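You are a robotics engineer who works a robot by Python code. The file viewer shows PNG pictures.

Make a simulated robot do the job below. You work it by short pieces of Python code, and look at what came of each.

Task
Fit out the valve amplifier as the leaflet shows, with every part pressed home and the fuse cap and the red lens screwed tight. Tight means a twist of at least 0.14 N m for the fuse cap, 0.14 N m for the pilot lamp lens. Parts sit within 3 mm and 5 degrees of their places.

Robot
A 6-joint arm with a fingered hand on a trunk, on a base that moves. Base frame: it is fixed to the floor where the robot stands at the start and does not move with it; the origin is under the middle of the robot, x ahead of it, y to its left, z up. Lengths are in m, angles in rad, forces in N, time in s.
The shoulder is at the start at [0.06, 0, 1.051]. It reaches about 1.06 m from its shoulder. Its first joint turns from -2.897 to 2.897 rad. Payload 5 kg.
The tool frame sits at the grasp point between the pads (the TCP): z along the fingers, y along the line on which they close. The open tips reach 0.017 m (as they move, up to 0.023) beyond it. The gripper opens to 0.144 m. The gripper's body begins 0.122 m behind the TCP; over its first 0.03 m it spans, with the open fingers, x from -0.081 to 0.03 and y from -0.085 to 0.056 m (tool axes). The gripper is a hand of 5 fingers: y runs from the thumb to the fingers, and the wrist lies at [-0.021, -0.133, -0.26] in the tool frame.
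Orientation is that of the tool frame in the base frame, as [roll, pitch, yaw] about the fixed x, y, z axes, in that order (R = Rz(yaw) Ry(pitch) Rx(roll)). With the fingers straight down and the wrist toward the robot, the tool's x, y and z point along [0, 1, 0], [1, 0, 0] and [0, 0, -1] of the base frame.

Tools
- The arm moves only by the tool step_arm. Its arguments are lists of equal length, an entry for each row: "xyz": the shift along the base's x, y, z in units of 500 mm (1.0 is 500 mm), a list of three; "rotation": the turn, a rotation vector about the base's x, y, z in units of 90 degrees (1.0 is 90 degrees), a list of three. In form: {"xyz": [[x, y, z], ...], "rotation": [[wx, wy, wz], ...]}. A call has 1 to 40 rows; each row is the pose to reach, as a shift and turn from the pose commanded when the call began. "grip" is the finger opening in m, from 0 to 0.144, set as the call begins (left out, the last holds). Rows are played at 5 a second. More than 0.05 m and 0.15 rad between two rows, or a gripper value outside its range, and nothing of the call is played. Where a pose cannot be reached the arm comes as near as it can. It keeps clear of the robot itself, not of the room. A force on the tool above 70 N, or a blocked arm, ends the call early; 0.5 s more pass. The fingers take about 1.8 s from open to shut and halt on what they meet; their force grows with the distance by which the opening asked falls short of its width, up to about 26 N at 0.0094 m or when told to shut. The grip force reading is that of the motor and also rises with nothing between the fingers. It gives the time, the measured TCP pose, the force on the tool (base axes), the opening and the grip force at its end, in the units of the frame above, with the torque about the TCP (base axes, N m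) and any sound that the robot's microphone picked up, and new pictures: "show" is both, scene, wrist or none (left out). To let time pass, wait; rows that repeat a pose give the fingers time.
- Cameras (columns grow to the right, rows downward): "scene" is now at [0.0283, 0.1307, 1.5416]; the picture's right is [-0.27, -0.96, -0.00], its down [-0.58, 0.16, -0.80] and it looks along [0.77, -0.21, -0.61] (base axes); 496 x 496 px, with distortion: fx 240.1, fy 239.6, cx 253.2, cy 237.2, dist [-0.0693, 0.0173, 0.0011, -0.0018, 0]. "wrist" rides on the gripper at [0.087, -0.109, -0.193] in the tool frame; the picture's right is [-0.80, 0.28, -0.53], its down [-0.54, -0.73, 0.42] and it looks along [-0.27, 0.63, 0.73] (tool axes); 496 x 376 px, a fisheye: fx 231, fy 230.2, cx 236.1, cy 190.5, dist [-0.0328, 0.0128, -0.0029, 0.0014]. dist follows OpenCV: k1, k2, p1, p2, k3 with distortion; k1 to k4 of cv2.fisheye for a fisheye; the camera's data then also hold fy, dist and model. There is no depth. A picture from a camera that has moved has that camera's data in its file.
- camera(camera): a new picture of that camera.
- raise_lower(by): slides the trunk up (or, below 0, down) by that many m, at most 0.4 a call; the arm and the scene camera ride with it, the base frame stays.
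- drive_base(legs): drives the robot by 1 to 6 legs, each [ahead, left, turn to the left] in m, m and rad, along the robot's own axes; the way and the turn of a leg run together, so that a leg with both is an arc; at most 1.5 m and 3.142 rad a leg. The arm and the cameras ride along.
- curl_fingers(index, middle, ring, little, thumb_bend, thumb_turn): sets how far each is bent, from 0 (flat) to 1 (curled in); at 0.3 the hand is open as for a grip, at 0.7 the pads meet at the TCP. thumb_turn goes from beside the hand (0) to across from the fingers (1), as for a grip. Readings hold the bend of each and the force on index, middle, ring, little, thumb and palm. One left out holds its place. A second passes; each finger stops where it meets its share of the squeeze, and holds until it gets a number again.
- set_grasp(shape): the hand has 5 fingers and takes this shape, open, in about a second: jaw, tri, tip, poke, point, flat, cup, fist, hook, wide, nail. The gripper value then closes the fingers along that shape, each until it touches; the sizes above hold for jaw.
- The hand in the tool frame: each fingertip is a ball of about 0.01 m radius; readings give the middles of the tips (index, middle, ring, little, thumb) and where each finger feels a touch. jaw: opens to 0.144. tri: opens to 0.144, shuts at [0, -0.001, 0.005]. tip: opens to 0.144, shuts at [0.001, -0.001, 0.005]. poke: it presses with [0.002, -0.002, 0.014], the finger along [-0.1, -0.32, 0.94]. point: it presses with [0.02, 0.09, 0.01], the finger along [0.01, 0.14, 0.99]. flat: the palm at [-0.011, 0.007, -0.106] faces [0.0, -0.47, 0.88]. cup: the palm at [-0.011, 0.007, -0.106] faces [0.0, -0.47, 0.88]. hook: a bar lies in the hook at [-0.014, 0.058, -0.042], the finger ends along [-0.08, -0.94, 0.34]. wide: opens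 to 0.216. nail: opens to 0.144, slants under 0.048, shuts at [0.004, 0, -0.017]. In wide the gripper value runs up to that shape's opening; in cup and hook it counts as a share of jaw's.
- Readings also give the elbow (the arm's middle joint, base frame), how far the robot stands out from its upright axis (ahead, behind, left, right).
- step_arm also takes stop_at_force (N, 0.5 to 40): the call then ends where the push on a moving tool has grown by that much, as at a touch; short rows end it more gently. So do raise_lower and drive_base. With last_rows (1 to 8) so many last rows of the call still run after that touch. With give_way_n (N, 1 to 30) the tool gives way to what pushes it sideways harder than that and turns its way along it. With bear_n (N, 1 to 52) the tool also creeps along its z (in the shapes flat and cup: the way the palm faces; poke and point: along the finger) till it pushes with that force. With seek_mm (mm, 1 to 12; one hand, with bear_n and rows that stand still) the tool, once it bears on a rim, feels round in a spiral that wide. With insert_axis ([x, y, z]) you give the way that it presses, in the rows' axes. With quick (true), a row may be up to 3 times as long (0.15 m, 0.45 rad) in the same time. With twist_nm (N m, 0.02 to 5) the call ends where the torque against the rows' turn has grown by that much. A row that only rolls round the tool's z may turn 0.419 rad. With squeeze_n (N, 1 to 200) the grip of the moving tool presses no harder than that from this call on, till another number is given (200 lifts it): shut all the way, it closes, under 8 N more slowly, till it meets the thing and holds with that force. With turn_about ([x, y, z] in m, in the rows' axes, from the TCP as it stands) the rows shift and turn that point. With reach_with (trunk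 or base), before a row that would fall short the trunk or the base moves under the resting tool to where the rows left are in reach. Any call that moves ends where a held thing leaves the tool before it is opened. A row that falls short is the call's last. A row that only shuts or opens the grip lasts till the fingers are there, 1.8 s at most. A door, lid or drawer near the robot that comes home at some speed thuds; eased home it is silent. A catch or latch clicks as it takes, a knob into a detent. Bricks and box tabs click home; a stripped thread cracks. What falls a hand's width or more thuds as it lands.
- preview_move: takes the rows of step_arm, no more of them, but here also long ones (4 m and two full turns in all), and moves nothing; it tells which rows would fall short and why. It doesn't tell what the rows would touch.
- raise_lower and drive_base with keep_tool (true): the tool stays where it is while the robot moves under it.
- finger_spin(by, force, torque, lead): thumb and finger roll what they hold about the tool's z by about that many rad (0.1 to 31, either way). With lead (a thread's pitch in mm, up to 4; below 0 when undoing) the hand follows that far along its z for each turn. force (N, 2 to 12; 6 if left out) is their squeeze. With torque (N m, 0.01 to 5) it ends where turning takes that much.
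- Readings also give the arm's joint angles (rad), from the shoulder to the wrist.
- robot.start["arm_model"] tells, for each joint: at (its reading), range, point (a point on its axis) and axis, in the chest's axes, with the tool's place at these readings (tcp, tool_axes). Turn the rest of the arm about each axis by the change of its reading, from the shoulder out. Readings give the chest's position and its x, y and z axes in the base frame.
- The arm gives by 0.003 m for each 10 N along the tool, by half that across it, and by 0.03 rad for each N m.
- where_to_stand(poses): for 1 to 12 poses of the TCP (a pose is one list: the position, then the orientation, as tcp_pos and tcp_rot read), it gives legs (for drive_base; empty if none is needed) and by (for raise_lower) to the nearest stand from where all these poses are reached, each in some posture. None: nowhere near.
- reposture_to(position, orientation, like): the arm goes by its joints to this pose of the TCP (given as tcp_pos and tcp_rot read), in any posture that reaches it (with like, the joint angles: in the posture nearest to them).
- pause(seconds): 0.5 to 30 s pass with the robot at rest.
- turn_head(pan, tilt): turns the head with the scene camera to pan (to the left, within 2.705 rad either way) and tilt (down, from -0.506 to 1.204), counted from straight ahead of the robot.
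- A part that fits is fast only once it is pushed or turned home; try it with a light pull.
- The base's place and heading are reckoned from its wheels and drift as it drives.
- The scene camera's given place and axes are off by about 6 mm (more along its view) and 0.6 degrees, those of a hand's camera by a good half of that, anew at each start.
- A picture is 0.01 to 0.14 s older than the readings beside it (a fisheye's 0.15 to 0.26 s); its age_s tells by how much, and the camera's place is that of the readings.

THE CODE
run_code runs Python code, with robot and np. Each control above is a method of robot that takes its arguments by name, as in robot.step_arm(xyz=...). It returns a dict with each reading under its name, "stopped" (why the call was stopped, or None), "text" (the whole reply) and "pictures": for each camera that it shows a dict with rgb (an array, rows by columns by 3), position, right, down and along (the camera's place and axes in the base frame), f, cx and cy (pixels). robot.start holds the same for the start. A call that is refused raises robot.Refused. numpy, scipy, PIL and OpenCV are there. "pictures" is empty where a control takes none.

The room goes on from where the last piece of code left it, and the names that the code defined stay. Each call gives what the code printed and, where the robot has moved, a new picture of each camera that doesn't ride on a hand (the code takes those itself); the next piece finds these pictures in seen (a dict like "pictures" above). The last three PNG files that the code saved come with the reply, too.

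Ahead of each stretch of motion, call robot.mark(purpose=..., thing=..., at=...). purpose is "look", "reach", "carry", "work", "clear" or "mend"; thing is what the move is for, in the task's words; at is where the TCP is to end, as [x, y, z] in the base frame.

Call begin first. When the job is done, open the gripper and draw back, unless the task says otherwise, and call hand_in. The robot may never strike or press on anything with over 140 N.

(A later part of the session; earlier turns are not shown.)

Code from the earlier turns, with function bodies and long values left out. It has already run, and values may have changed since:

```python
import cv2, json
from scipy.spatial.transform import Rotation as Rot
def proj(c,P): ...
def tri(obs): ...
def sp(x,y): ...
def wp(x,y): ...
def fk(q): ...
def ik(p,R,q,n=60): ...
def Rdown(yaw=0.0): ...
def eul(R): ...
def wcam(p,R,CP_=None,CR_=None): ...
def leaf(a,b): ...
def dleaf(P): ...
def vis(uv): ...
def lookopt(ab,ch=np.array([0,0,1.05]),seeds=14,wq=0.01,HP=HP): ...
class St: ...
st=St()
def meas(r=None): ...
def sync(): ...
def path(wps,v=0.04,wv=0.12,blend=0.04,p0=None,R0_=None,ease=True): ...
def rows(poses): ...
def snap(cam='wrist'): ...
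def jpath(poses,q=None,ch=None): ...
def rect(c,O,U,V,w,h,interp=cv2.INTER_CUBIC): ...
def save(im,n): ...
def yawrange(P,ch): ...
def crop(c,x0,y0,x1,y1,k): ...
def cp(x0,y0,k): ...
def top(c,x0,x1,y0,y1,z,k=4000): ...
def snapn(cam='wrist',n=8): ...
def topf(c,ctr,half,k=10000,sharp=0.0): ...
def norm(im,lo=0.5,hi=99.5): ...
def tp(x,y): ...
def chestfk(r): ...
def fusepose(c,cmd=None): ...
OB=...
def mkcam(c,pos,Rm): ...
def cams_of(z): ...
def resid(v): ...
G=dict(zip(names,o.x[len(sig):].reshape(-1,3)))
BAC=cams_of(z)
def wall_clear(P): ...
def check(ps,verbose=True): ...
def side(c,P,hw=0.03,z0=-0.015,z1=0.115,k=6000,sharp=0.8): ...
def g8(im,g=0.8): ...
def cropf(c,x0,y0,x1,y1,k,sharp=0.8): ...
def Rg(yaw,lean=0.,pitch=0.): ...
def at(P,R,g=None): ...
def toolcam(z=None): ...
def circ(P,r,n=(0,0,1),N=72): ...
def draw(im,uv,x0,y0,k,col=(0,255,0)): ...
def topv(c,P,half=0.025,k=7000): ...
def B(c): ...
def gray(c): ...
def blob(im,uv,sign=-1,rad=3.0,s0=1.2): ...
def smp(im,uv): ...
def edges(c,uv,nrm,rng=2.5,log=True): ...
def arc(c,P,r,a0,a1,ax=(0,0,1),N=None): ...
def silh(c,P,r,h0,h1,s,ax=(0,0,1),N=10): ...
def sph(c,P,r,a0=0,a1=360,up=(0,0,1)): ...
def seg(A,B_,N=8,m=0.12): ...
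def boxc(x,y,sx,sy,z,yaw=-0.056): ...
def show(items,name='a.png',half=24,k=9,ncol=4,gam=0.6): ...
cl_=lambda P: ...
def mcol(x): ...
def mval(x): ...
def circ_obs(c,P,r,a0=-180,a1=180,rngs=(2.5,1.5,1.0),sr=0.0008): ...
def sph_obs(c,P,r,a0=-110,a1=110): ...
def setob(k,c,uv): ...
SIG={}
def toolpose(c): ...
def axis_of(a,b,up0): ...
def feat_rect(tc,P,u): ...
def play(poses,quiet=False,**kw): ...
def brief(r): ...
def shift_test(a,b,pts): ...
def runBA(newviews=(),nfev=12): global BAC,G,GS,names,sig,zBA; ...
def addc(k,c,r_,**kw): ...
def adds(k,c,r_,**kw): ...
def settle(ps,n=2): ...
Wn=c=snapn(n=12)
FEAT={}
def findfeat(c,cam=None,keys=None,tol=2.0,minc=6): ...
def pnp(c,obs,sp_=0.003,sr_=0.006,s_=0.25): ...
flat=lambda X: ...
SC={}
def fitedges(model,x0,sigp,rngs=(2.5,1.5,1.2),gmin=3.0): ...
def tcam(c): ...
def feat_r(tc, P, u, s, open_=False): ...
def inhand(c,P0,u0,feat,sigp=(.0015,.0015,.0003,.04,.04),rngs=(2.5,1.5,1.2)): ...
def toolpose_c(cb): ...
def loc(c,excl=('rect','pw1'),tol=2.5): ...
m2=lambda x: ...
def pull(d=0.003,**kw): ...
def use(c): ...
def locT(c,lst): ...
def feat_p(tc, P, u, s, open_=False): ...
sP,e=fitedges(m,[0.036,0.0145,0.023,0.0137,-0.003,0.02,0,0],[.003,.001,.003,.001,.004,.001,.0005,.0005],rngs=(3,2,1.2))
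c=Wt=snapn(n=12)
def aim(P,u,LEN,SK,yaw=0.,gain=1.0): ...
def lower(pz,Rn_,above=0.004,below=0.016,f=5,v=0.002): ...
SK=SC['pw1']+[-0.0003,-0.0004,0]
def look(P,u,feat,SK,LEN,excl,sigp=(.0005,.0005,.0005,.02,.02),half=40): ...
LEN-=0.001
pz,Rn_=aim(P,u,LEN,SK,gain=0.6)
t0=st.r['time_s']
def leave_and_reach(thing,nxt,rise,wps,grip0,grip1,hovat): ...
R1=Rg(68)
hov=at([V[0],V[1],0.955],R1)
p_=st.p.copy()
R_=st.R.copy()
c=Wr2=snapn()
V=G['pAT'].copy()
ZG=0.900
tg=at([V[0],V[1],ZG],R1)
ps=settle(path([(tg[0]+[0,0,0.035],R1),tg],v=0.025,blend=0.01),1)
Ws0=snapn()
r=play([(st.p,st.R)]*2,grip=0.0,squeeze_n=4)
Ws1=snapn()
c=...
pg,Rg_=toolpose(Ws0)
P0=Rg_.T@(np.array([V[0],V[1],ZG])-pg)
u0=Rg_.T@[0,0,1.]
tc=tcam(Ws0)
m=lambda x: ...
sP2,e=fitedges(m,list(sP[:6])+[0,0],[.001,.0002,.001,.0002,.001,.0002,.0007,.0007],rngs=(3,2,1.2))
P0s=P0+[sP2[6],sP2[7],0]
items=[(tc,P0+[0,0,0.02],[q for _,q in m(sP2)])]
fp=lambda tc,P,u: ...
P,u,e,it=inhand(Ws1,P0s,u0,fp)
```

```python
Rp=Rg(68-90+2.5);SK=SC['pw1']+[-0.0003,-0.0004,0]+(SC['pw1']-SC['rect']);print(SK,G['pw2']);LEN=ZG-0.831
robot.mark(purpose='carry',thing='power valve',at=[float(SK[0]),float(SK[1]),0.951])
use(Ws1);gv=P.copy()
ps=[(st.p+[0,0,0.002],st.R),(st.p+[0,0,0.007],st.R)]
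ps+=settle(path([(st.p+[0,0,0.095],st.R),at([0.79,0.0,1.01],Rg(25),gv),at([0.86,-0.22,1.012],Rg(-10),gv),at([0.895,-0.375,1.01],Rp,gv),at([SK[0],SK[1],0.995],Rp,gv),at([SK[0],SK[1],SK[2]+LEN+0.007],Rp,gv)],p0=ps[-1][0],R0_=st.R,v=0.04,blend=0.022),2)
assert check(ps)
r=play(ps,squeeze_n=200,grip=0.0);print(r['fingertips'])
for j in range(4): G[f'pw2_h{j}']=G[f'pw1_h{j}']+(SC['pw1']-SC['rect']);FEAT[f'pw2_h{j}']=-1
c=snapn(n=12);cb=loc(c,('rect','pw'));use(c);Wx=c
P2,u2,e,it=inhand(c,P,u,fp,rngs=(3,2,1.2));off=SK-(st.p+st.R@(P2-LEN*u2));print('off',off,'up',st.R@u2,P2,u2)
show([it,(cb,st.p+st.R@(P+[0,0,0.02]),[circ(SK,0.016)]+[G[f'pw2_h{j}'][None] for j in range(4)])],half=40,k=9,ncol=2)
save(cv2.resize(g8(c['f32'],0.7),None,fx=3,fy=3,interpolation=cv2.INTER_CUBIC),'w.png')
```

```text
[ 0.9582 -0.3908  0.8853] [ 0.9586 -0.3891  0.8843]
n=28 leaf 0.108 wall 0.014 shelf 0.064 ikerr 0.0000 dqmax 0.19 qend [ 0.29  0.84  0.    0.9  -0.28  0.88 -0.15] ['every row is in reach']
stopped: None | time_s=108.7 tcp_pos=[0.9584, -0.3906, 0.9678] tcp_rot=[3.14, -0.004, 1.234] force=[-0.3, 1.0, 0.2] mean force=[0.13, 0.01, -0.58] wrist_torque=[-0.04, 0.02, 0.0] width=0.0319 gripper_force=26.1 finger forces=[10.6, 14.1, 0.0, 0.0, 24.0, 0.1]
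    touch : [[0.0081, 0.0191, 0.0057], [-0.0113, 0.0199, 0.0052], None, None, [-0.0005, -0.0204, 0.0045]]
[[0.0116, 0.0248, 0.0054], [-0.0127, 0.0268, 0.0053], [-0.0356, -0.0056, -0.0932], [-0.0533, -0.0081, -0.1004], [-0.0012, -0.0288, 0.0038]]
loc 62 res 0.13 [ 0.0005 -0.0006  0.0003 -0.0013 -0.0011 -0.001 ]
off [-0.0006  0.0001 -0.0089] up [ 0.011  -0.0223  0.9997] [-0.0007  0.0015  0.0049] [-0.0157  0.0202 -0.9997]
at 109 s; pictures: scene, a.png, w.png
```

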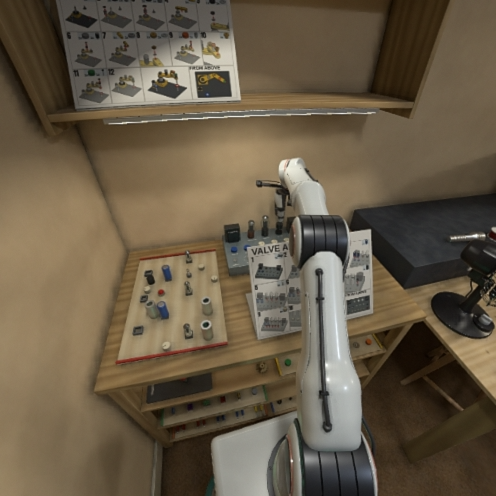

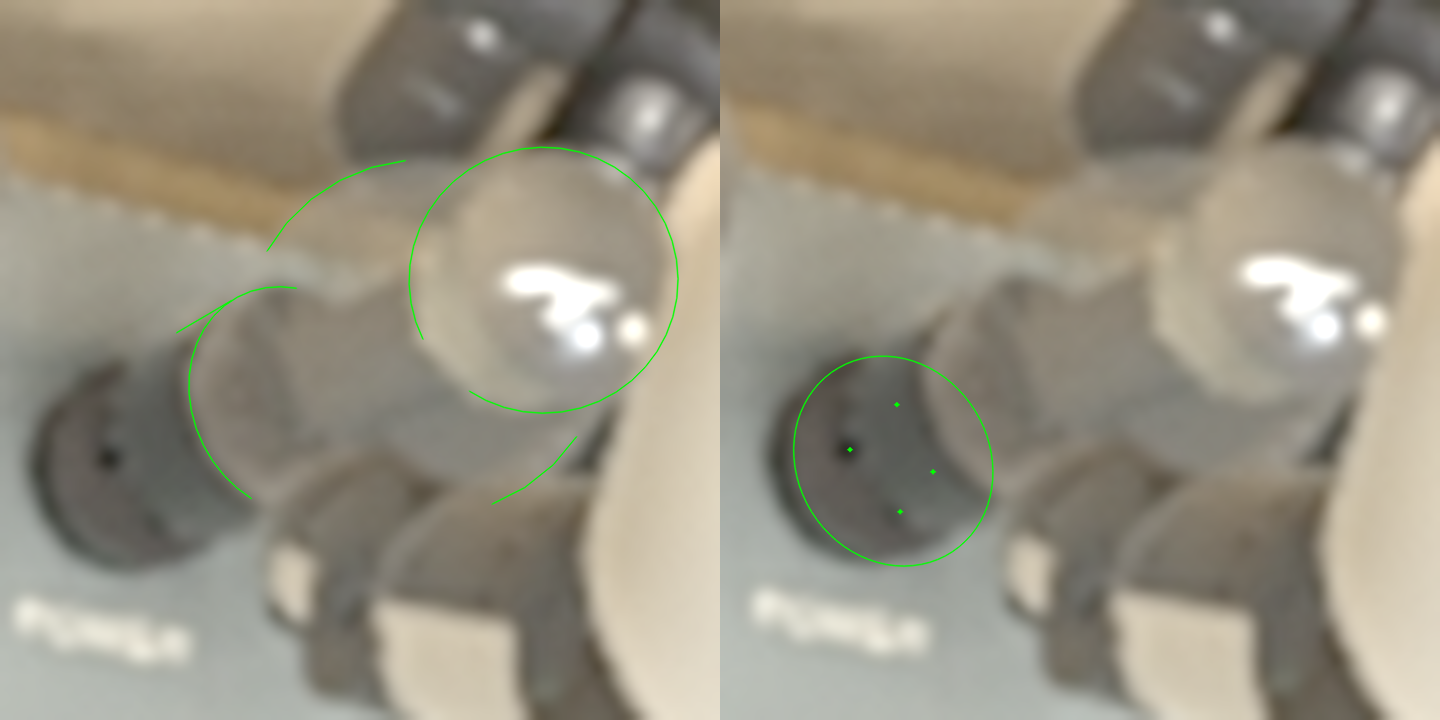

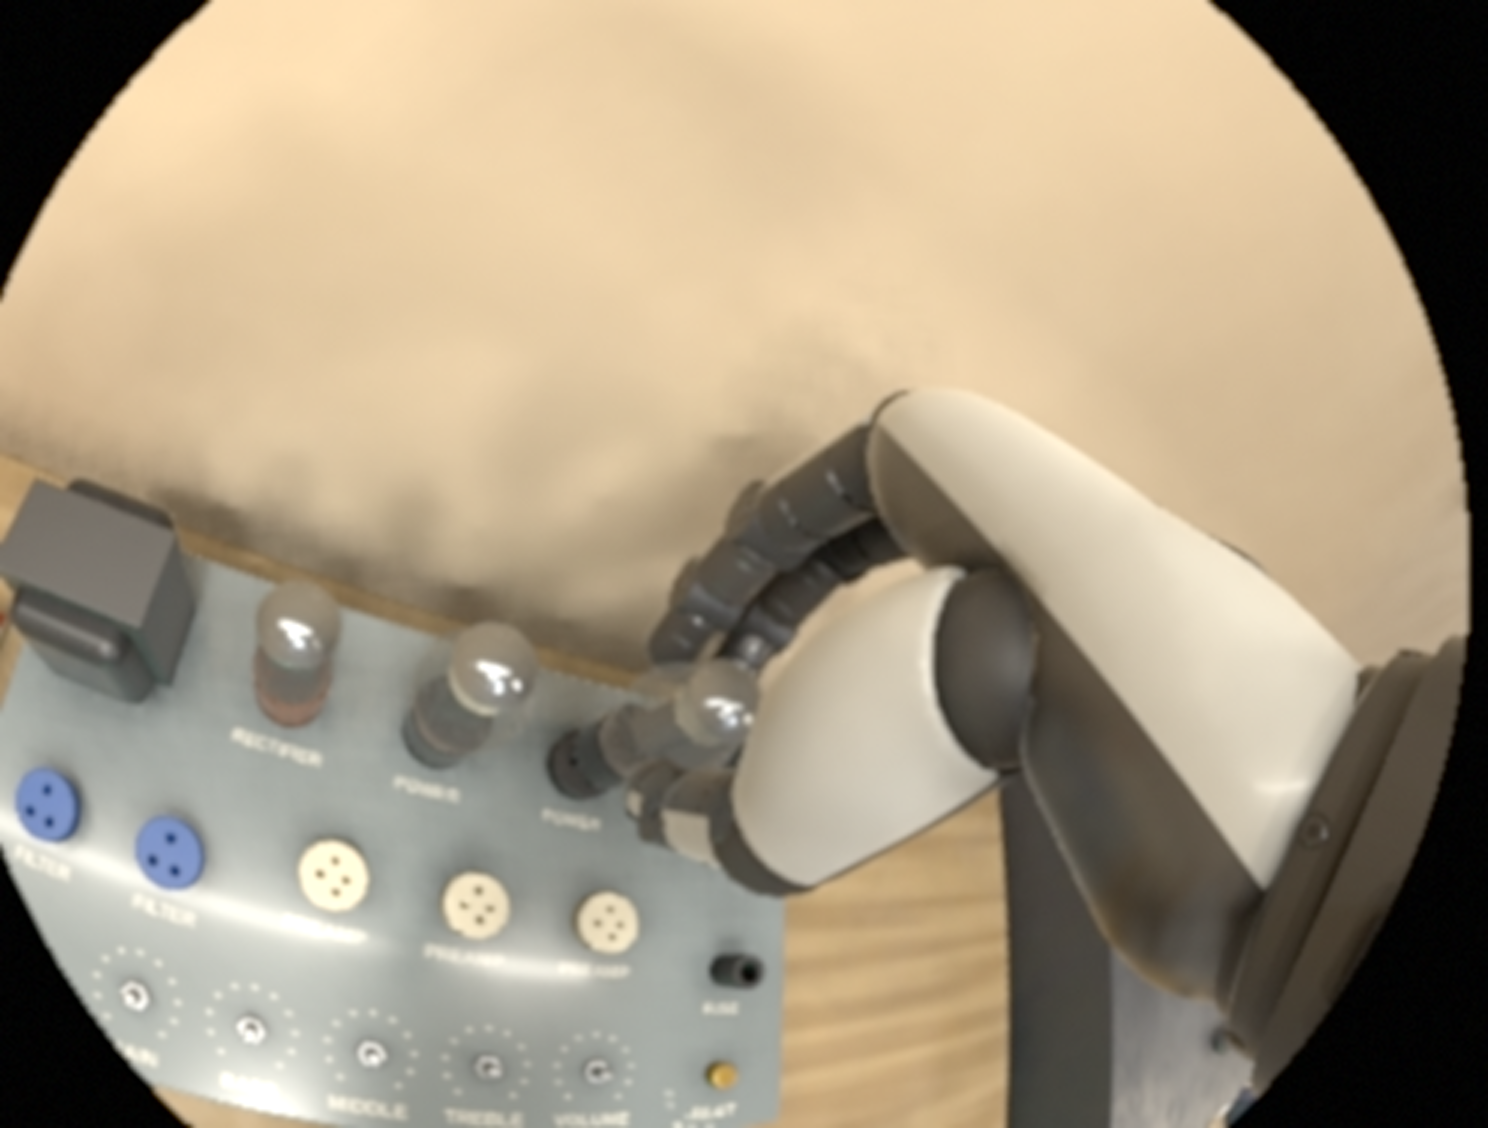

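```python
SK=SK+[0,0.0004,0];P,u=P2,u2
def seat(thing,pz,Rn_,bear=22,seek=2,fitdepth=0.011):
    robot.mark(purpose='work',thing=thing,at=list(map(float,pz-[0,0,fitdepth])))
    r=lower(pz,Rn_,above=0.003,below=fitdepth+0.004,f=3,v=0.0015);d=pz[2]-meas()[0][2];t0=r['time_s']
    st.R=Rn_.copy();sync();r=play([(st.p,st.R)]*3,bear_n=bear,seek_mm=seek);print('took',round(r['time_s']-t0,1),'depth',round((pz[2]-meas()[0][2])*1e3,1),'turn',Rot.from_matrix(meas()[1]@Rn_.T).as_rotvec(degrees=True).round(1))
    sync();return r
pz,Rn_=aim(P,u,LEN,SK,gain=0.5)
r=seat('power valve',pz,Rn_)
c,P2,u2,off=look(P,u,fp,SK,LEN,('rect','pw'),sigp=(.0007,.0007,.002,.03,.03))
```

```text
stopped: stopped in row 8: the force on the tool changed by as much as was asked; the commanded pose now lies on the row's line, as far along as the tool got | time_s=110.8 tcp_pos=[0.9579, -0.3883, 0.9563] tcp_rot=[3.133, 0.005, 1.237] force=[-0.5, 0.5, 0.6] wrist_torque=[0.0, 0.01, 0.04] width=0.032 gripper_force=25.8 finger forces=[11.2, 15.0, 0.0, 0.0, 24.5, 0.2]
    touch : [[0.0096, 0.0194, 0.0049], [-0.0106, 0.0203, 0.005], None, None, [0.0008, -0.0204, 0.0033]]
depth mm 2.9 side [0.5 1.6]
stopped: stopped in row 3: it sank and bears again, or is held from two sides; the commanded pose is now the measured one | time_s=114.2 tcp_pos=[0.9577, -0.3899, 0.9476] tcp_rot=[-3.136, 0.011, 1.264] force=[-1.4, 0.6, 2.9] mean force=[-0.9, 0.49, 8.36] wrist_torque=[0.02, -0.03, 0.01] width=0.0331 gripper_force=25.9 finger forces=[11.4, 12.5, 0.0, 0.0, 24.9, 0.0]
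    touch : [[0.009, 0.0193, 0.005], [-0.0101, 0.0199, 0.0047], None, None, [0.0013, -0.0197, 0.004]]
    the tool went since the first touch : [0.0012, 0.0003, -0.0078]
    heard : snap
took 3.4 depth 11.6 turn [0.1 1.  1.8]
loc 59 res 0.15 [ 0.0006 -0.0001  0.0002 -0.0001 -0.0006 -0.0016]
tip off mm [-0.1 -0.9 10.3] up [ 0.014 -0.001  1.   ] in hand [-0.   0.8  4. ] [-0.007  0.008 -1.   ]
at 114 s; pictures: scene, a.png
```

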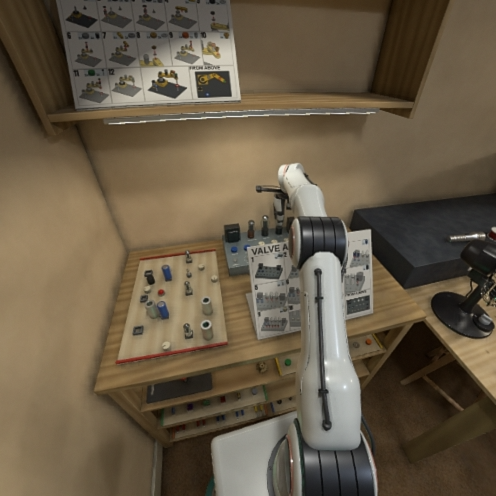

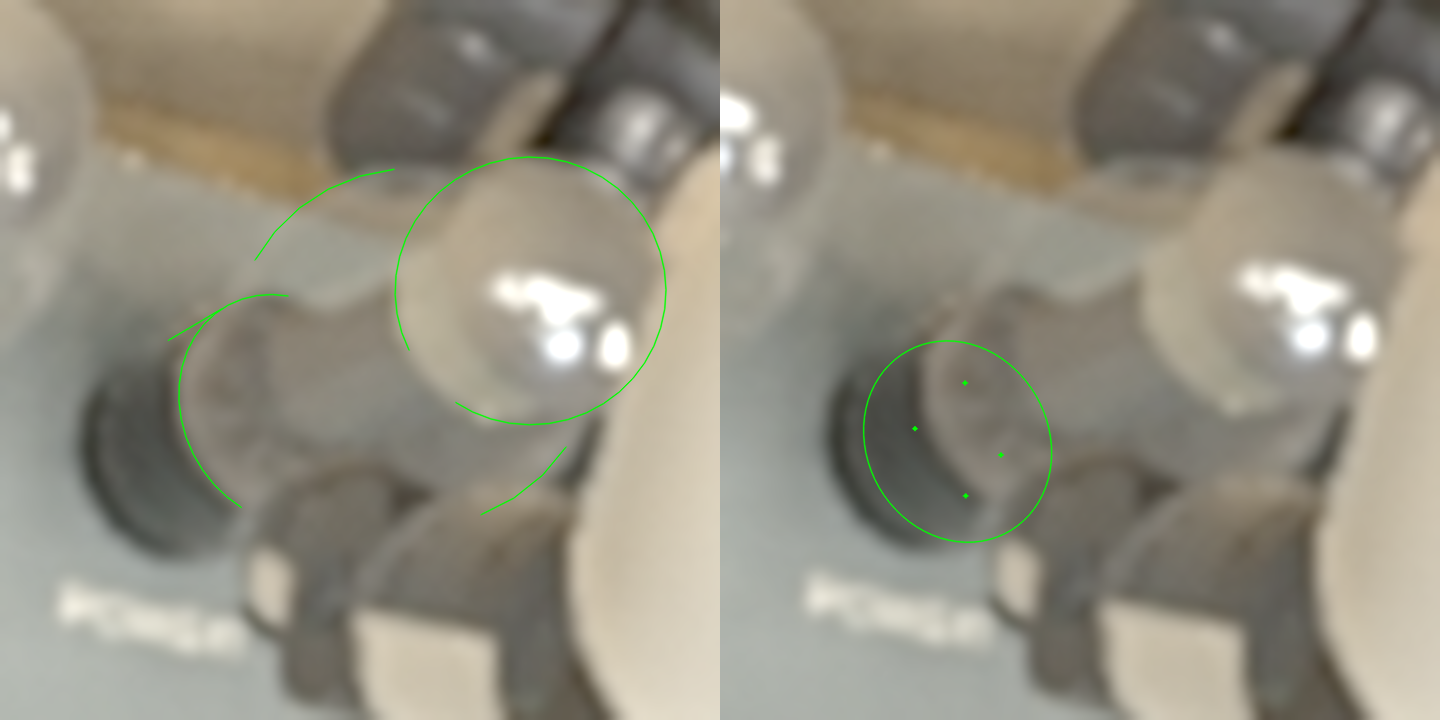

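```python
for k,v in Wx['feat'].items(): setob(k,Wx,v);SIG[(k,id(Wx))]=0.18
setob('fuseH',Wx,wp(748,972));setob('pilot',Wx,wp(723,1076))
OB['trFR']=[(Wt,wp(308,700)),(Wx,wp(143,627)),(Wn,wp(548,752))];OB['trFL']=[(Wt,wp(133,643)),(Wn,wp(343,731))]
OB['buR']=[(Wt,wp(275,722)),(Wx,wp(108,650)),(Wn,wp(505,773))]
for j in range(4): FEAT.pop(f'pw2_h{j}')
old={k:G[k].copy() for k in FEAT};runBA([Wx])
for k in SC: SC[k]=SC[k]+np.mean([G[n]-old[n] for n in FEAT if n.startswith(k+'_')],0)
for k in('trFR','trFL','buR','fuseH','pilot'): print(k,G[k],GS[k])
def pv(ps):
    print(robot.preview_move(**rows(ps))['text'].split('\nfingertips')[0]);Q,E=jpath(ps);print(Q[-1].round(2),E.max().round(4),np.abs(np.diff(Q,axis=0)).max().round(2))
for yw,ln in((-104,0),(-104,10),(-95,0)):
    print(yw,ln);pv(path([at([0.66,0.123,0.99],Rg(yw+87,ln)),at([0.886,-0.164,0.99],Rg(yw,ln)),at([0.886,-0.164,0.936],Rg(yw,ln))],v=0.06,wv=0.2))
```

```text
hand-eye [-0.0026  0.0026 -0.002   0.0059 -0.0063  0.0033] +- [0.0005 0.0005 0.0016 0.0014 0.0012 0.0012] rms 0.86
trFR [ 0.9509 -0.2051  0.941 ] [0.6119 0.5666 1.8611]
trFL [ 0.9527 -0.1396  0.9395] [0.6988 0.5899 2.1585]
buR [ 0.9434 -0.1934  0.9314] [0.6115 0.5717 1.9246]
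fuseH [ 0.8652 -0.4693  0.8936] [0.7231 1.7893 2.4731]
pilot [ 0.8113 -0.4643  0.88  ] [0.7025 0.9755 1.9267]
-104 0
would fall short: row 19, 20, 21 (row 19: the arm is stretched; short by 0.003 m and 0.017 rad; the last pose is in reach with the trunk moved by 0.05 m; with reach_with the robot looks for a place from which the rows are in reach)
[-0.18  1.26  0.    0.21 -1.57  2.45  0.91] 0.0036 0.58
-104 10
every row is in reach
[-0.21  0.91  0.    0.86 -1.25  1.89  1.55] 0.0 0.24
-95 0
every row is in reach
[-0.19  1.02  0.    0.65 -1.3   2.04  1.17] 0.0 0.31
at 114 s; pictures: scene
```

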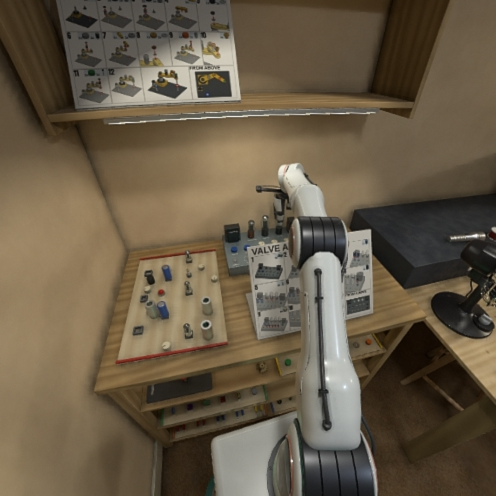

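```python
def depart(thing,nxt,rise,wps,g0,g1,target,v=0.04):
    p_=st.p.copy();R_=st.R.copy()
    ps=settle(path([(p_+[0,0,rise],R_)]+wps,v=v,blend=0.022),2)
    assert check(ps)
    robot.mark(purpose='clear',thing=thing,at=list(map(float,p_+[0,0,rise])))
    k=next(i for i,(p,_) in enumerate(ps) if p[2]>p_[2]+rise*0.75)+1
    if abs(g1-g0)>0.003:
        up=[(p_,R_)]*2+path([(p_+[0,0,rise],R_)],v=v);r=play(up,grip=g0,quiet=True)
        ps=settle(path(wps,v=v,blend=0.022),2);robot.mark(purpose='reach',thing=nxt,at=list(map(float,target)));return play(ps,grip=g1)
    r=play([(p_,R_)]*2,grip=g0,quiet=True)
    robot.mark(purpose='reach',thing=nxt,at=list(map(float,target)))
    return play(ps)
def full(c,n='w.png'): save(cv2.resize(g8(c['f32'],0.7),None,fx=3,fy=3,interpolation=cv2.INTER_CUBIC),n)
r=pull(0.0035);assert r['mean force'][2]<-1.5
R1=Rg(-13,8);V=G['capA'].copy();ZG=0.884;hov=at([V[0],V[1],0.928],R1)
r=depart('power valve','capacitor',0.075,[(np.array([0.85,-0.15,1.025]),Rg(-15,4)),(hov[0]+[0.02,-0.03,0.05],R1),hov],0.054,0.042,at([V[0],V[1],ZG],R1)[0])
c=Wy=snapn();full(c)
```

```text
pull None [0.9576, -0.3903, 0.948] [0.27, 1.8, -3.73] [-0.8, 0.4, -4.5] None
n=22 leaf 0.098 wall 0.013 shelf 0.048 ikerr 0.0000 dqmax 0.15 qend [-0.63  0.15  0.    2.04 -0.97  0.65  1.35] ['every row is in reach']
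stopped: None | time_s=122.5 tcp_pos=[0.6587, 0.1221, 0.9326] tcp_rot=[-3.139, -0.141, 1.341] force=[-0.3, 0.2, -0.1] mean force=[-0.07, 0.14, -0.14] wrist_torque=[-0.02, -0.04, -0.04] width=0.0423 gripper_force=0.0 finger forces=[0.0, 0.0, 0.0, 0.0, 0.0, 0.0]
at 123 s; pictures: scene, w.png
```

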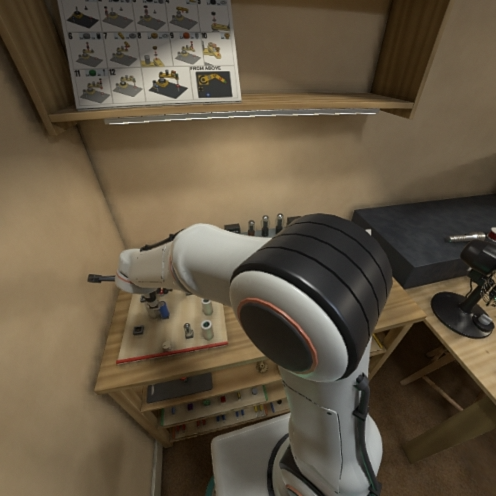

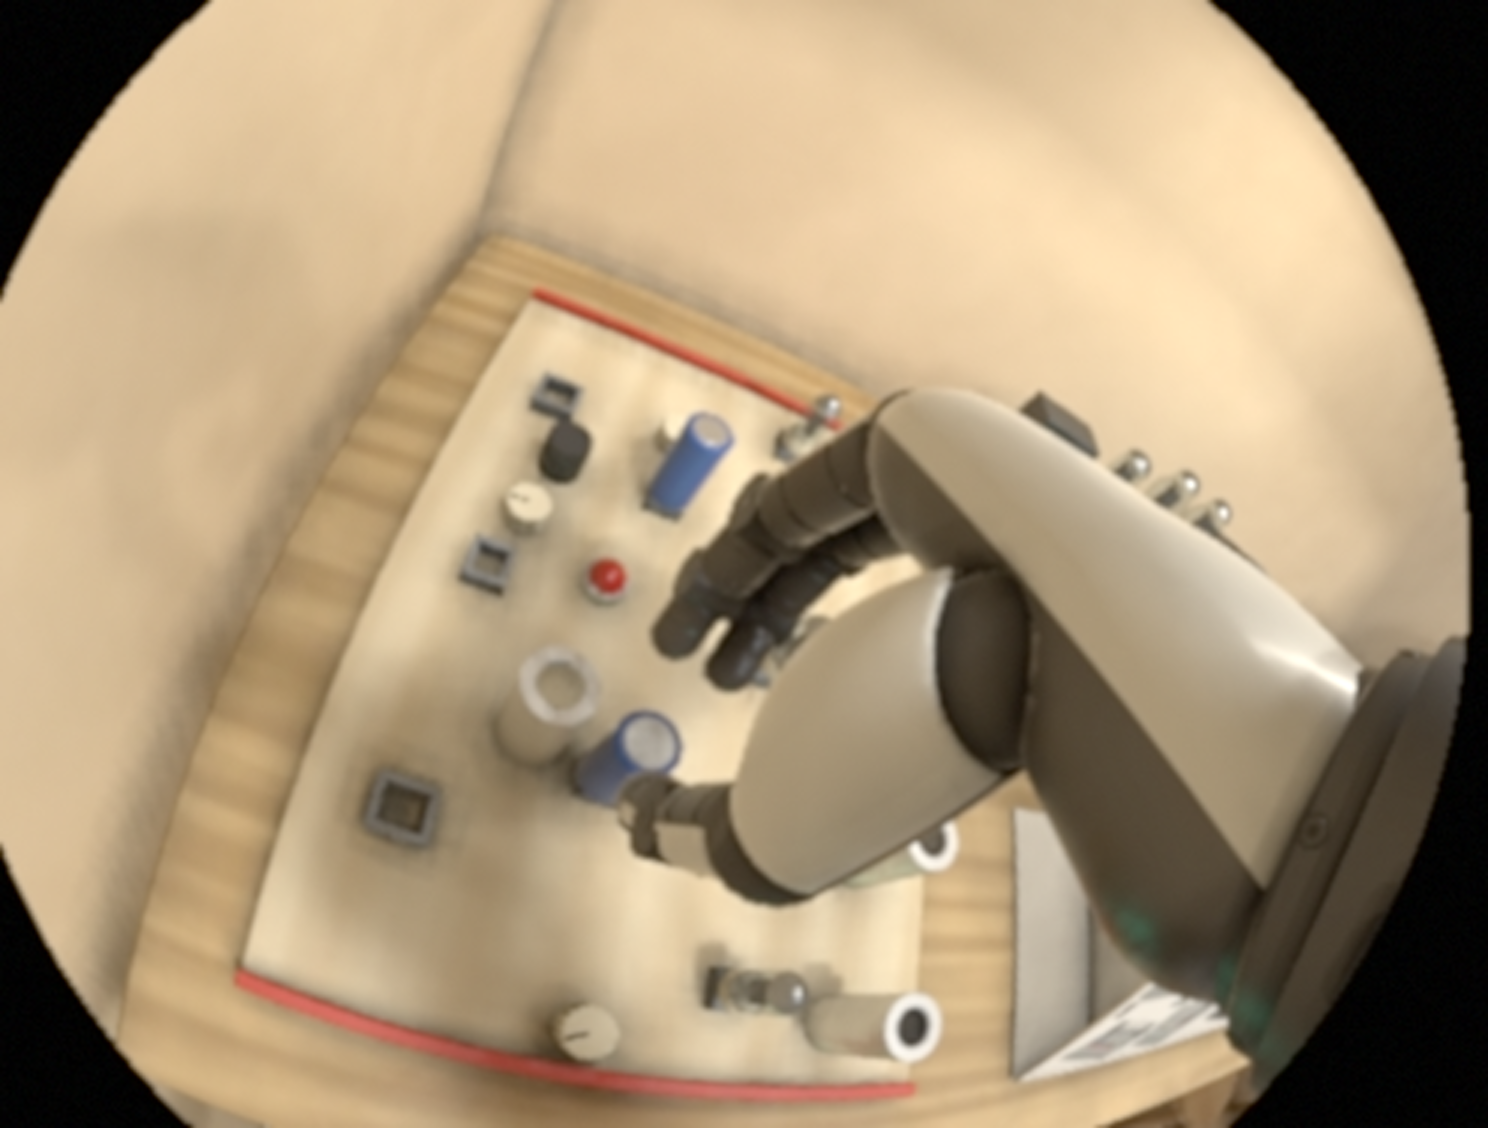

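```python
c=Wy;items=[]
for k,r_ in[('capA',0.0103),('knA',0.0118),('knD',0.0118),('canA',0.0088),('canC2',0.0093)]: addc(k,c,r_,rngs=(1.5,1.2,1))
adds('svA',c,0.0105,a0=-80,a1=80)
for k,v in {'rail_nl':(237,974),'rail_fl':(534,291),'rail_nr':(914,1088),'capB':(711,431),'svC':(828,407),'lensR':(606,584)}.items(): setob(k,c,wp(*v));SIG[(k,id(c))]=0.5
runBA([c]);show(items,half=20,k=6,ncol=6)
use(c);V=G['capA'].copy();print(V,G['svA'],G['canC2']);gp=np.array([0.0008,0.0005,0.005]);tg=at([V[0],V[1],ZG],R1)
ps=settle(path([(tg[0]+[0,0,0.03],R1),tg],v=0.02,blend=0.01),1)
r=play(ps);Ws0=snapn()
r=play([(st.p,st.R)]*2,grip=0.0,squeeze_n=4);print(r['fingertips']);Ws1=snapn()
for c in(Ws0,Ws1): locT(c,[('knD',0.0118),('knA',0.0118),('canA',0.0088),('canC2',0.0093)])
pg,Rg_=toolpose(Ws0);P0=Rg_.T@(np.array([V[0],V[1],ZG])-pg);u0=Rg_.T@[0,0,1.];print(P0,u0,pg)
def feat_c(tc,P,u,s,open_=False):
    # top above grip, disc radius, can radius, foot below grip
    return [arc(tc,P+s[0]*u,s[1],-180,180,u),silh(tc,P,s[2],-s[3]+0.006,-0.012,-1,u,10),arc(tc,P-s[3]*u,s[2],-80,-15,u)]
tc=tcam(Ws0);m=lambda x:[(tc,q) for q in feat_c(tc,P0+[x[4],x[5],0],u0,x,True)]
sC,e=fitedges(m,[V[2]-ZG,0.0103,0.0132,ZG-0.838,0,0],[.0003,.0003,.0003,.001,.0007,.0007],rngs=(1.8,1.5,1.2));print(sC,e);P0s=P0+[sC[4],sC[5],0]
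items=[(tc,P0+[0,0,0.015],[q for _,q in m(sC)])];fp=lambda tc,P,u:feat_c(tc,P,u,sC)
P,u,e,it=inhand(Ws1,P0s,u0,fp,rngs=(2,1.5,1.2));print(P,u);items.append(it);show(items,'w.png',half=36,k=9,ncol=3)
```

```text
hand-eye [-0.0027  0.003  -0.0021  0.0066 -0.0058  0.0031] +- [0.0004 0.0005 0.0016 0.0013 0.0011 0.0011] rms 0.87
[0.6595 0.123  0.8997] [0.5677 0.049  0.8847] [0.6746 0.1604 0.8963]
stopped: None | time_s=124.1 tcp_pos=[0.6595, 0.1209, 0.8892] tcp_rot=[-3.139, -0.141, 1.341] force=[0.4, -0.1, 0.4] wrist_torque=[-0.01, 0.0, 0.0] width=0.0423 gripper_force=0.0 finger forces=[0.1, 0.0, 0.1, 0.1, 0.0, 0.1]
stopped: None | time_s=126.0 tcp_pos=[0.6595, 0.1209, 0.8895] tcp_rot=[-3.139, -0.141, 1.341] force=[0.2, 0.5, -0.1] mean force=[0.18, 0.09, 0.5] wrist_torque=[0.02, -0.03, -0.02] width=0.017 gripper_force=2.9 finger forces=[2.9, 1.1, 0.0, 0.0, 3.7, 0.0]
    touch : [[0.0092, 0.0108, 0.0068], [-0.0055, 0.0106, 0.0071], None, None, [-0.0002, -0.014, 0.0044]]
[[0.0128, 0.0184, 0.007], [-0.0119, 0.0181, 0.0061], [-0.0347, -0.0094, -0.0853], [-0.0514, -0.0095, -0.0939], [0.0002, -0.0227, 0.0052]]
locT [0.27 0.11 0.15 0.15] [-0.0001 -0.      0.0004 -0.0004  0.0008  0.0004]
locT [0.11 0.22 0.13 0.04] [-0.0002 -0.0008 -0.0003 -0.0009  0.0006  0.0001]
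[0.0017 0.0001 0.0053] [ 0.1389 -0.0032 -0.9903] [0.6589 0.1206 0.889 ]
[ 0.0158  0.0106  0.0135  0.0462 -0.0002  0.0003] [0.0003 0.0001 0.0001 0.0008 0.0001 0.0002]
[ 0.0022 -0.0009  0.0053] [ 0.1405 -0.0193 -0.9899]
at 126 s; pictures: scene, a.png, w.png
```

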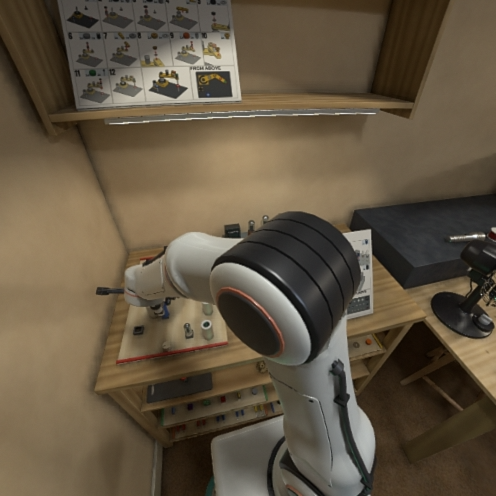

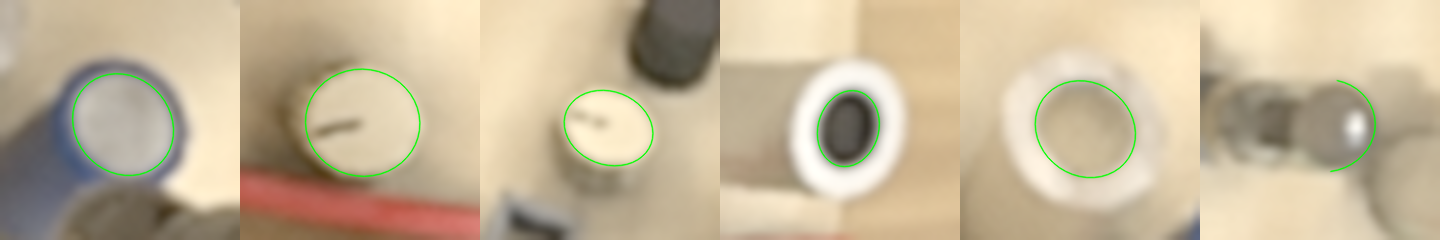

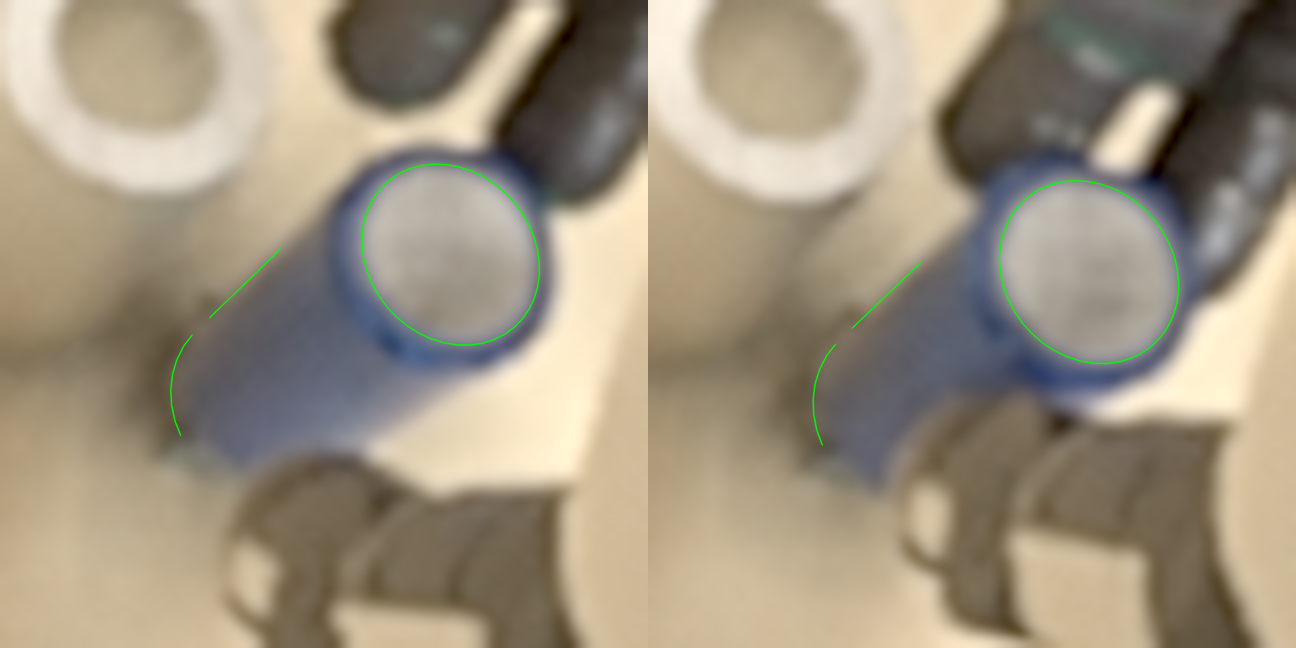

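```python
def carry(thing,wps,lift,final,squeeze=200,v=0.04):
    robot.mark(purpose='carry',thing=thing,at=list(map(float,final)))
    ps=[(st.p+[0,0,0.002],st.R),(st.p+[0,0,0.007],st.R)]
    ps+=settle(path([(st.p+[0,0,lift],st.R)]+wps,p0=ps[-1][0],R0_=st.R,v=v,blend=0.022),2)
    assert check(ps)
    r=play(ps,squeeze_n=squeeze,grip=0.0);print(r['fingertips']);return r
use(Ws1);Rp=Rg(-13-90+3,8);SK=SC['c1'].copy();LEN=ZG-0.830;gv=P.copy()
r=carry('capacitor',[at([0.78,0.0,0.975],Rg(-55,8),gv),at([SK[0]-0.005,SK[1]+0.01,0.975],Rp,gv),at([SK[0],SK[1],SK[2]+LEN+0.007],Rp,gv)],0.085,[SK[0],SK[1],0.935])
c=Wz=snapn(n=12);full(c)
EX=('rect','pw','c1')
cb=loc(c,EX);use(c)
P2,u2,e,it=inhand(c,P,u,fp,rngs=(3,2,1.2));off=SK-(st.p+st.R@(P2-LEN*u2));print('off',off,'up',st.R@u2,P2,u2)
show([it,(cb,st.p+st.R@(P+[0,0,0.02]),[circ(SK,0.0137)]+[G[f'c1_h{j}'][None] for j in range(3)])],half=40,k=9,ncol=2)
```

```text
n=22 leaf 0.107 wall 0.059 shelf 0.098 ikerr 0.0000 dqmax 0.16 qend [-0.2   0.89  0.    0.86 -1.24  1.88  1.47] ['every row is in reach']
stopped: None | time_s=130.7 tcp_pos=[0.8838, -0.163, 0.9511] tcp_rot=[3.139, -0.137, -0.176] force=[0.7, -0.6, -0.9] mean force=[-0.1, -0.16, -0.46] wrist_torque=[-0.02, 0.02, 0.03] width=0.015 gripper_force=18.4 finger forces=[13.7, 7.9, 0.0, 0.0, 18.9, 0.1]
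    touch : [[0.0102, 0.0121, 0.0057], [-0.0073, 0.0106, 0.0074], None, None, [0.0007, -0.0138, 0.0043]]
[[0.0136, 0.0181, 0.0061], [-0.0133, 0.0157, 0.0051], [-0.0354, -0.0058, -0.0932], [-0.053, -0.0078, -0.0994], [0.0003, -0.0212, 0.004]]
loc 17 res 0.62 [-0.0001  0.0003 -0.0009  0.0019  0.0007  0.0025]
off [-0.0015  0.0011 -0.0057] up [-0.0092  0.0302  0.9995] [0.0027 0.0008 0.0053] [ 0.1214 -0.0276 -0.9922]
at 131 s; pictures: scene, w.png, a.png
```

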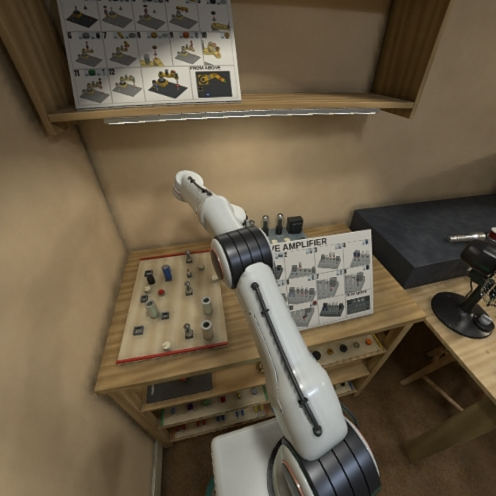

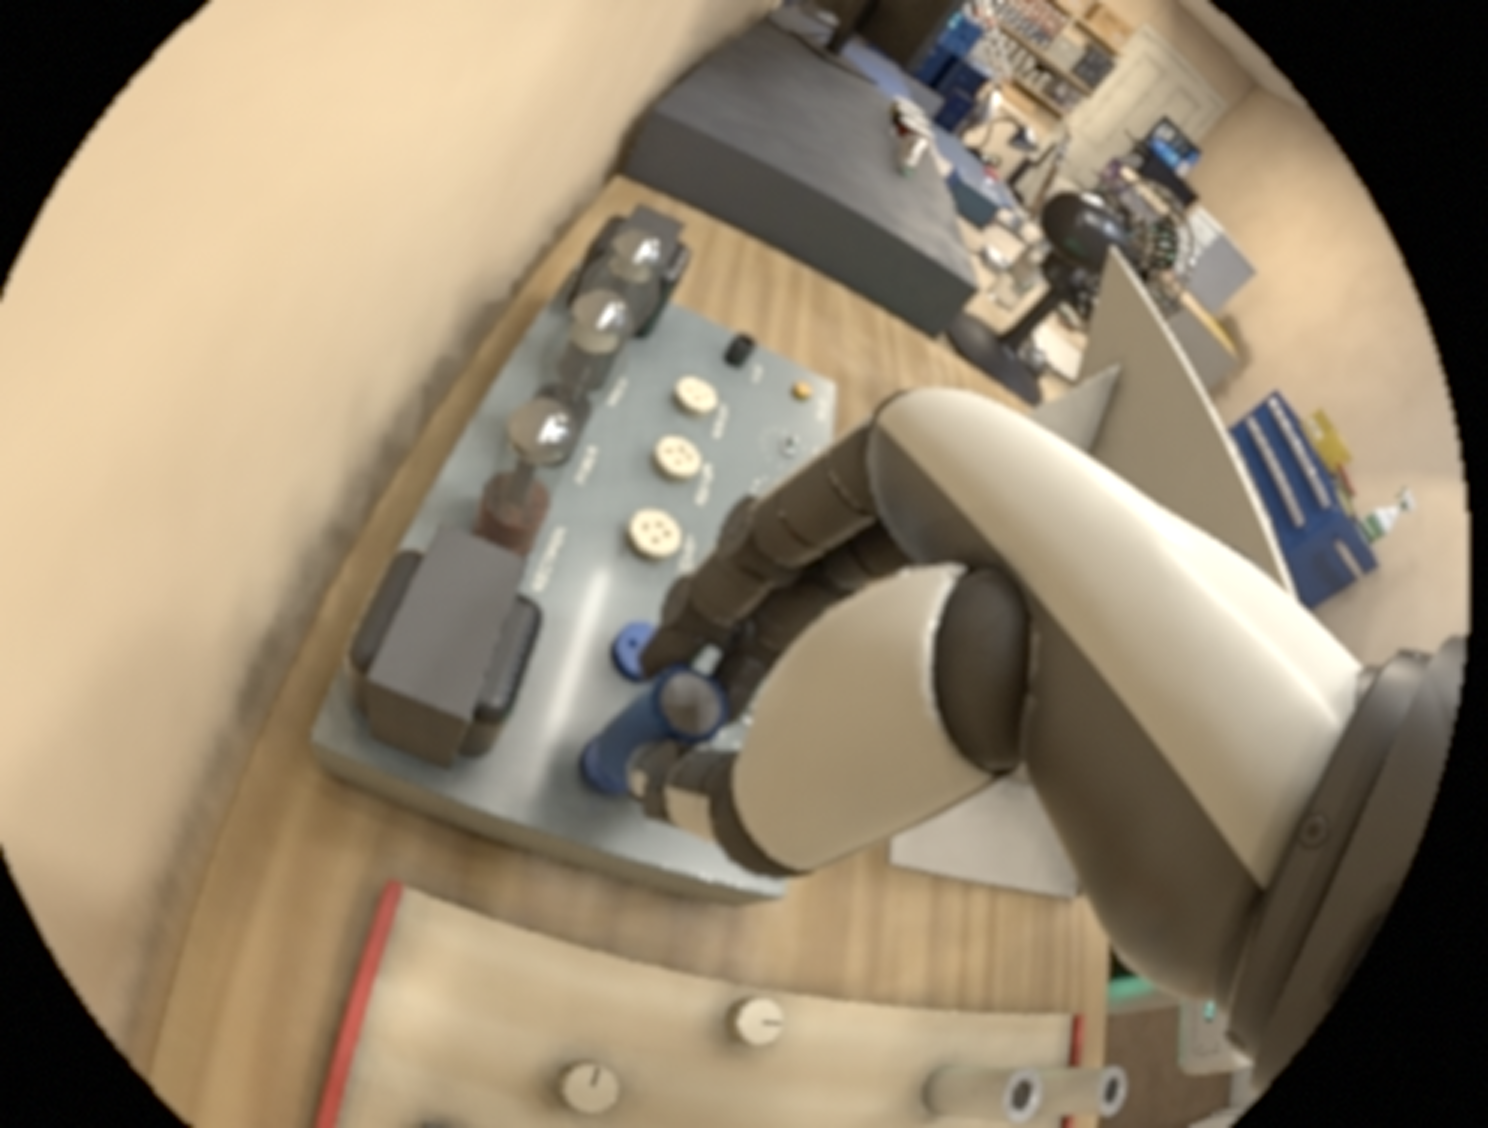

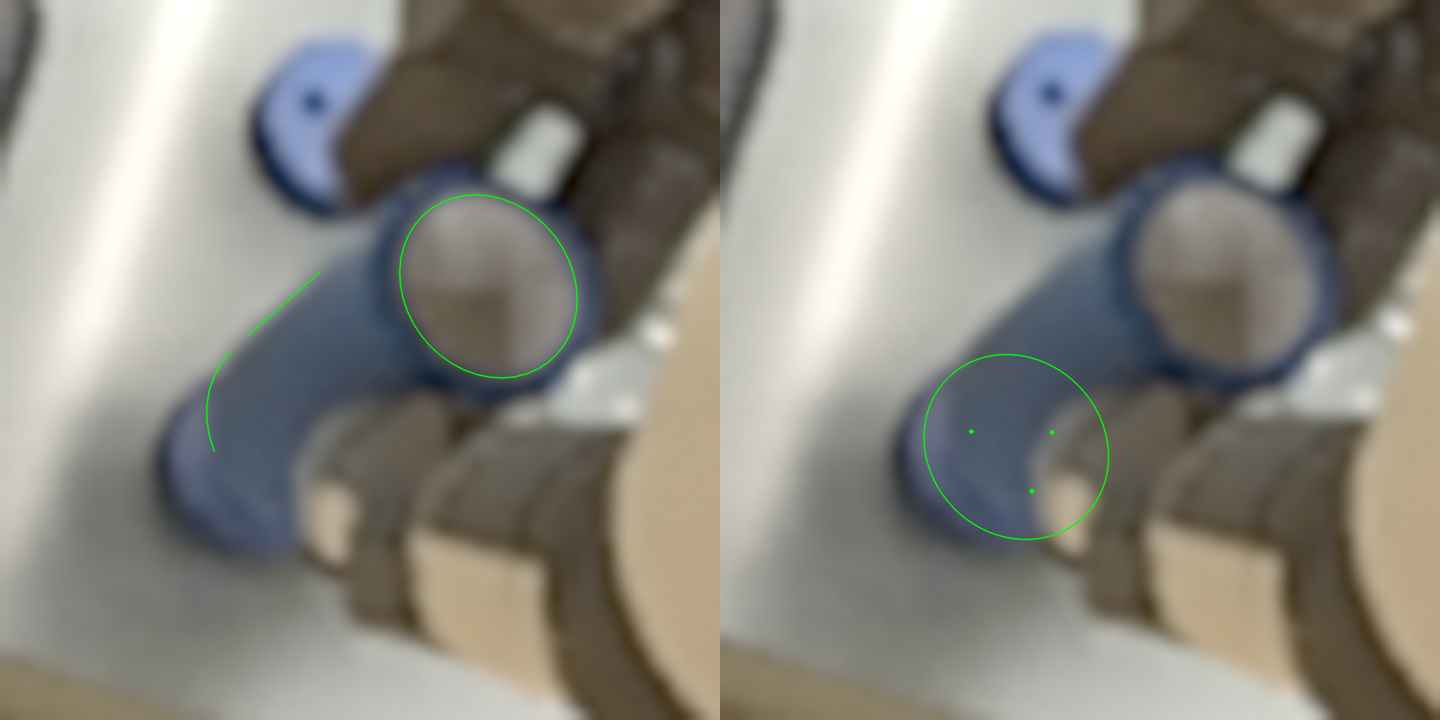

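```python
c=Wz;BAC.pop(id(c));items=[]
f=findfeat(c,keys=[k for k in FEAT if k.startswith(('pre1','pre2'))]+['c2_h0'],tol=2.2);print({k:(v-proj(B(c),G[k])[0]).round(1).tolist() for k,v in f.items()})
for k,v in f.items(): setob(k,c,v);SIG[(k,id(c))]=0.2
for k,r_ in[('knB',0.0118),('knC',0.0118),('canB',0.0088),('canA',0.0088)]: addc(k,c,r_,rngs=(2.5,1.5,1))
for k,v in {'rail_fr':(394,883),'pilot':(802,389),'corner_r':(835,383),'rail_nr':(1078,1015)}.items(): setob(k,c,wp(*v));SIG[(k,id(c))]=0.5
old={k:G[k].copy() for k in FEAT};runBA([c])
for k in SC: SC[k]=SC[k]+np.mean([G[n]-old[n] for n in FEAT if n.startswith(k+'_')],0)
cb=B(c);use(c);print({k:(v-proj(cb,G[k])[0]).round(1).tolist() for k,v in f.items()})
SK=SC['c1'].copy();H=lambda k:np.mean([G[n] for n in FEAT if n.startswith(k+'_')],0)
print(SC['c1']-H('c1'),SC['c2']-H('c2'))
dm=(SC['c1']-H('c1')+SC['c2']-H('c2'))/2;SK=H('c1')+dm
P2,u2,e,it=inhand(c,P,u,fp,rngs=(3,2,1.2));off=SK-(st.p+st.R@(P2-LEN*u2));print('off',off,'up',st.R@u2,P2,u2)
show([it,(cb,st.p+st.R@(P+[0,0,0.02]),[circ(SK,0.0137),circ(H('c2')+dm,0.0137),G['c2_h0'][None]])],half=40,k=9,ncol=2)
```

```text
{'pre1_h0': [0.7, -0.9], 'pre1_h1': [0.7, -0.7], 'pre1_h2': [0.6, -0.8], 'pre1_h3': [0.3, -0.8], 'pre2_h0': [0.8, -0.6], 'pre2_h2': [1.0, -0.6], 'pre2_h3': [0.9, -0.9], 'c2_h0': [-0.1, -0.9]}
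hand-eye [-0.003   0.0036 -0.0016  0.0069 -0.0049  0.0051] +- [0.0004 0.0004 0.0016 0.0012 0.0011 0.001 ] rms 0.87
{'pre1_h0': [0.1, -0.1], 'pre1_h1': [0.2, 0.0], 'pre1_h2': [0.1, -0.1], 'pre1_h3': [-0.2, -0.1], 'pre2_h0': [0.1, 0.1], 'pre2_h2': [0.2, 0.1], 'pre2_h3': [0.1, -0.2], 'c2_h0': [-0.3, -0.2]}
[ 0.0005 -0.0005  0.0008] [ 0.0012 -0.0004  0.0008]
off [-0.0006  0.0014 -0.005 ] up [-0.0071  0.0289  0.9996] [0.0027 0.001  0.0054] [ 0.123  -0.0263 -0.9921]
at 131 s; pictures: a.png
```

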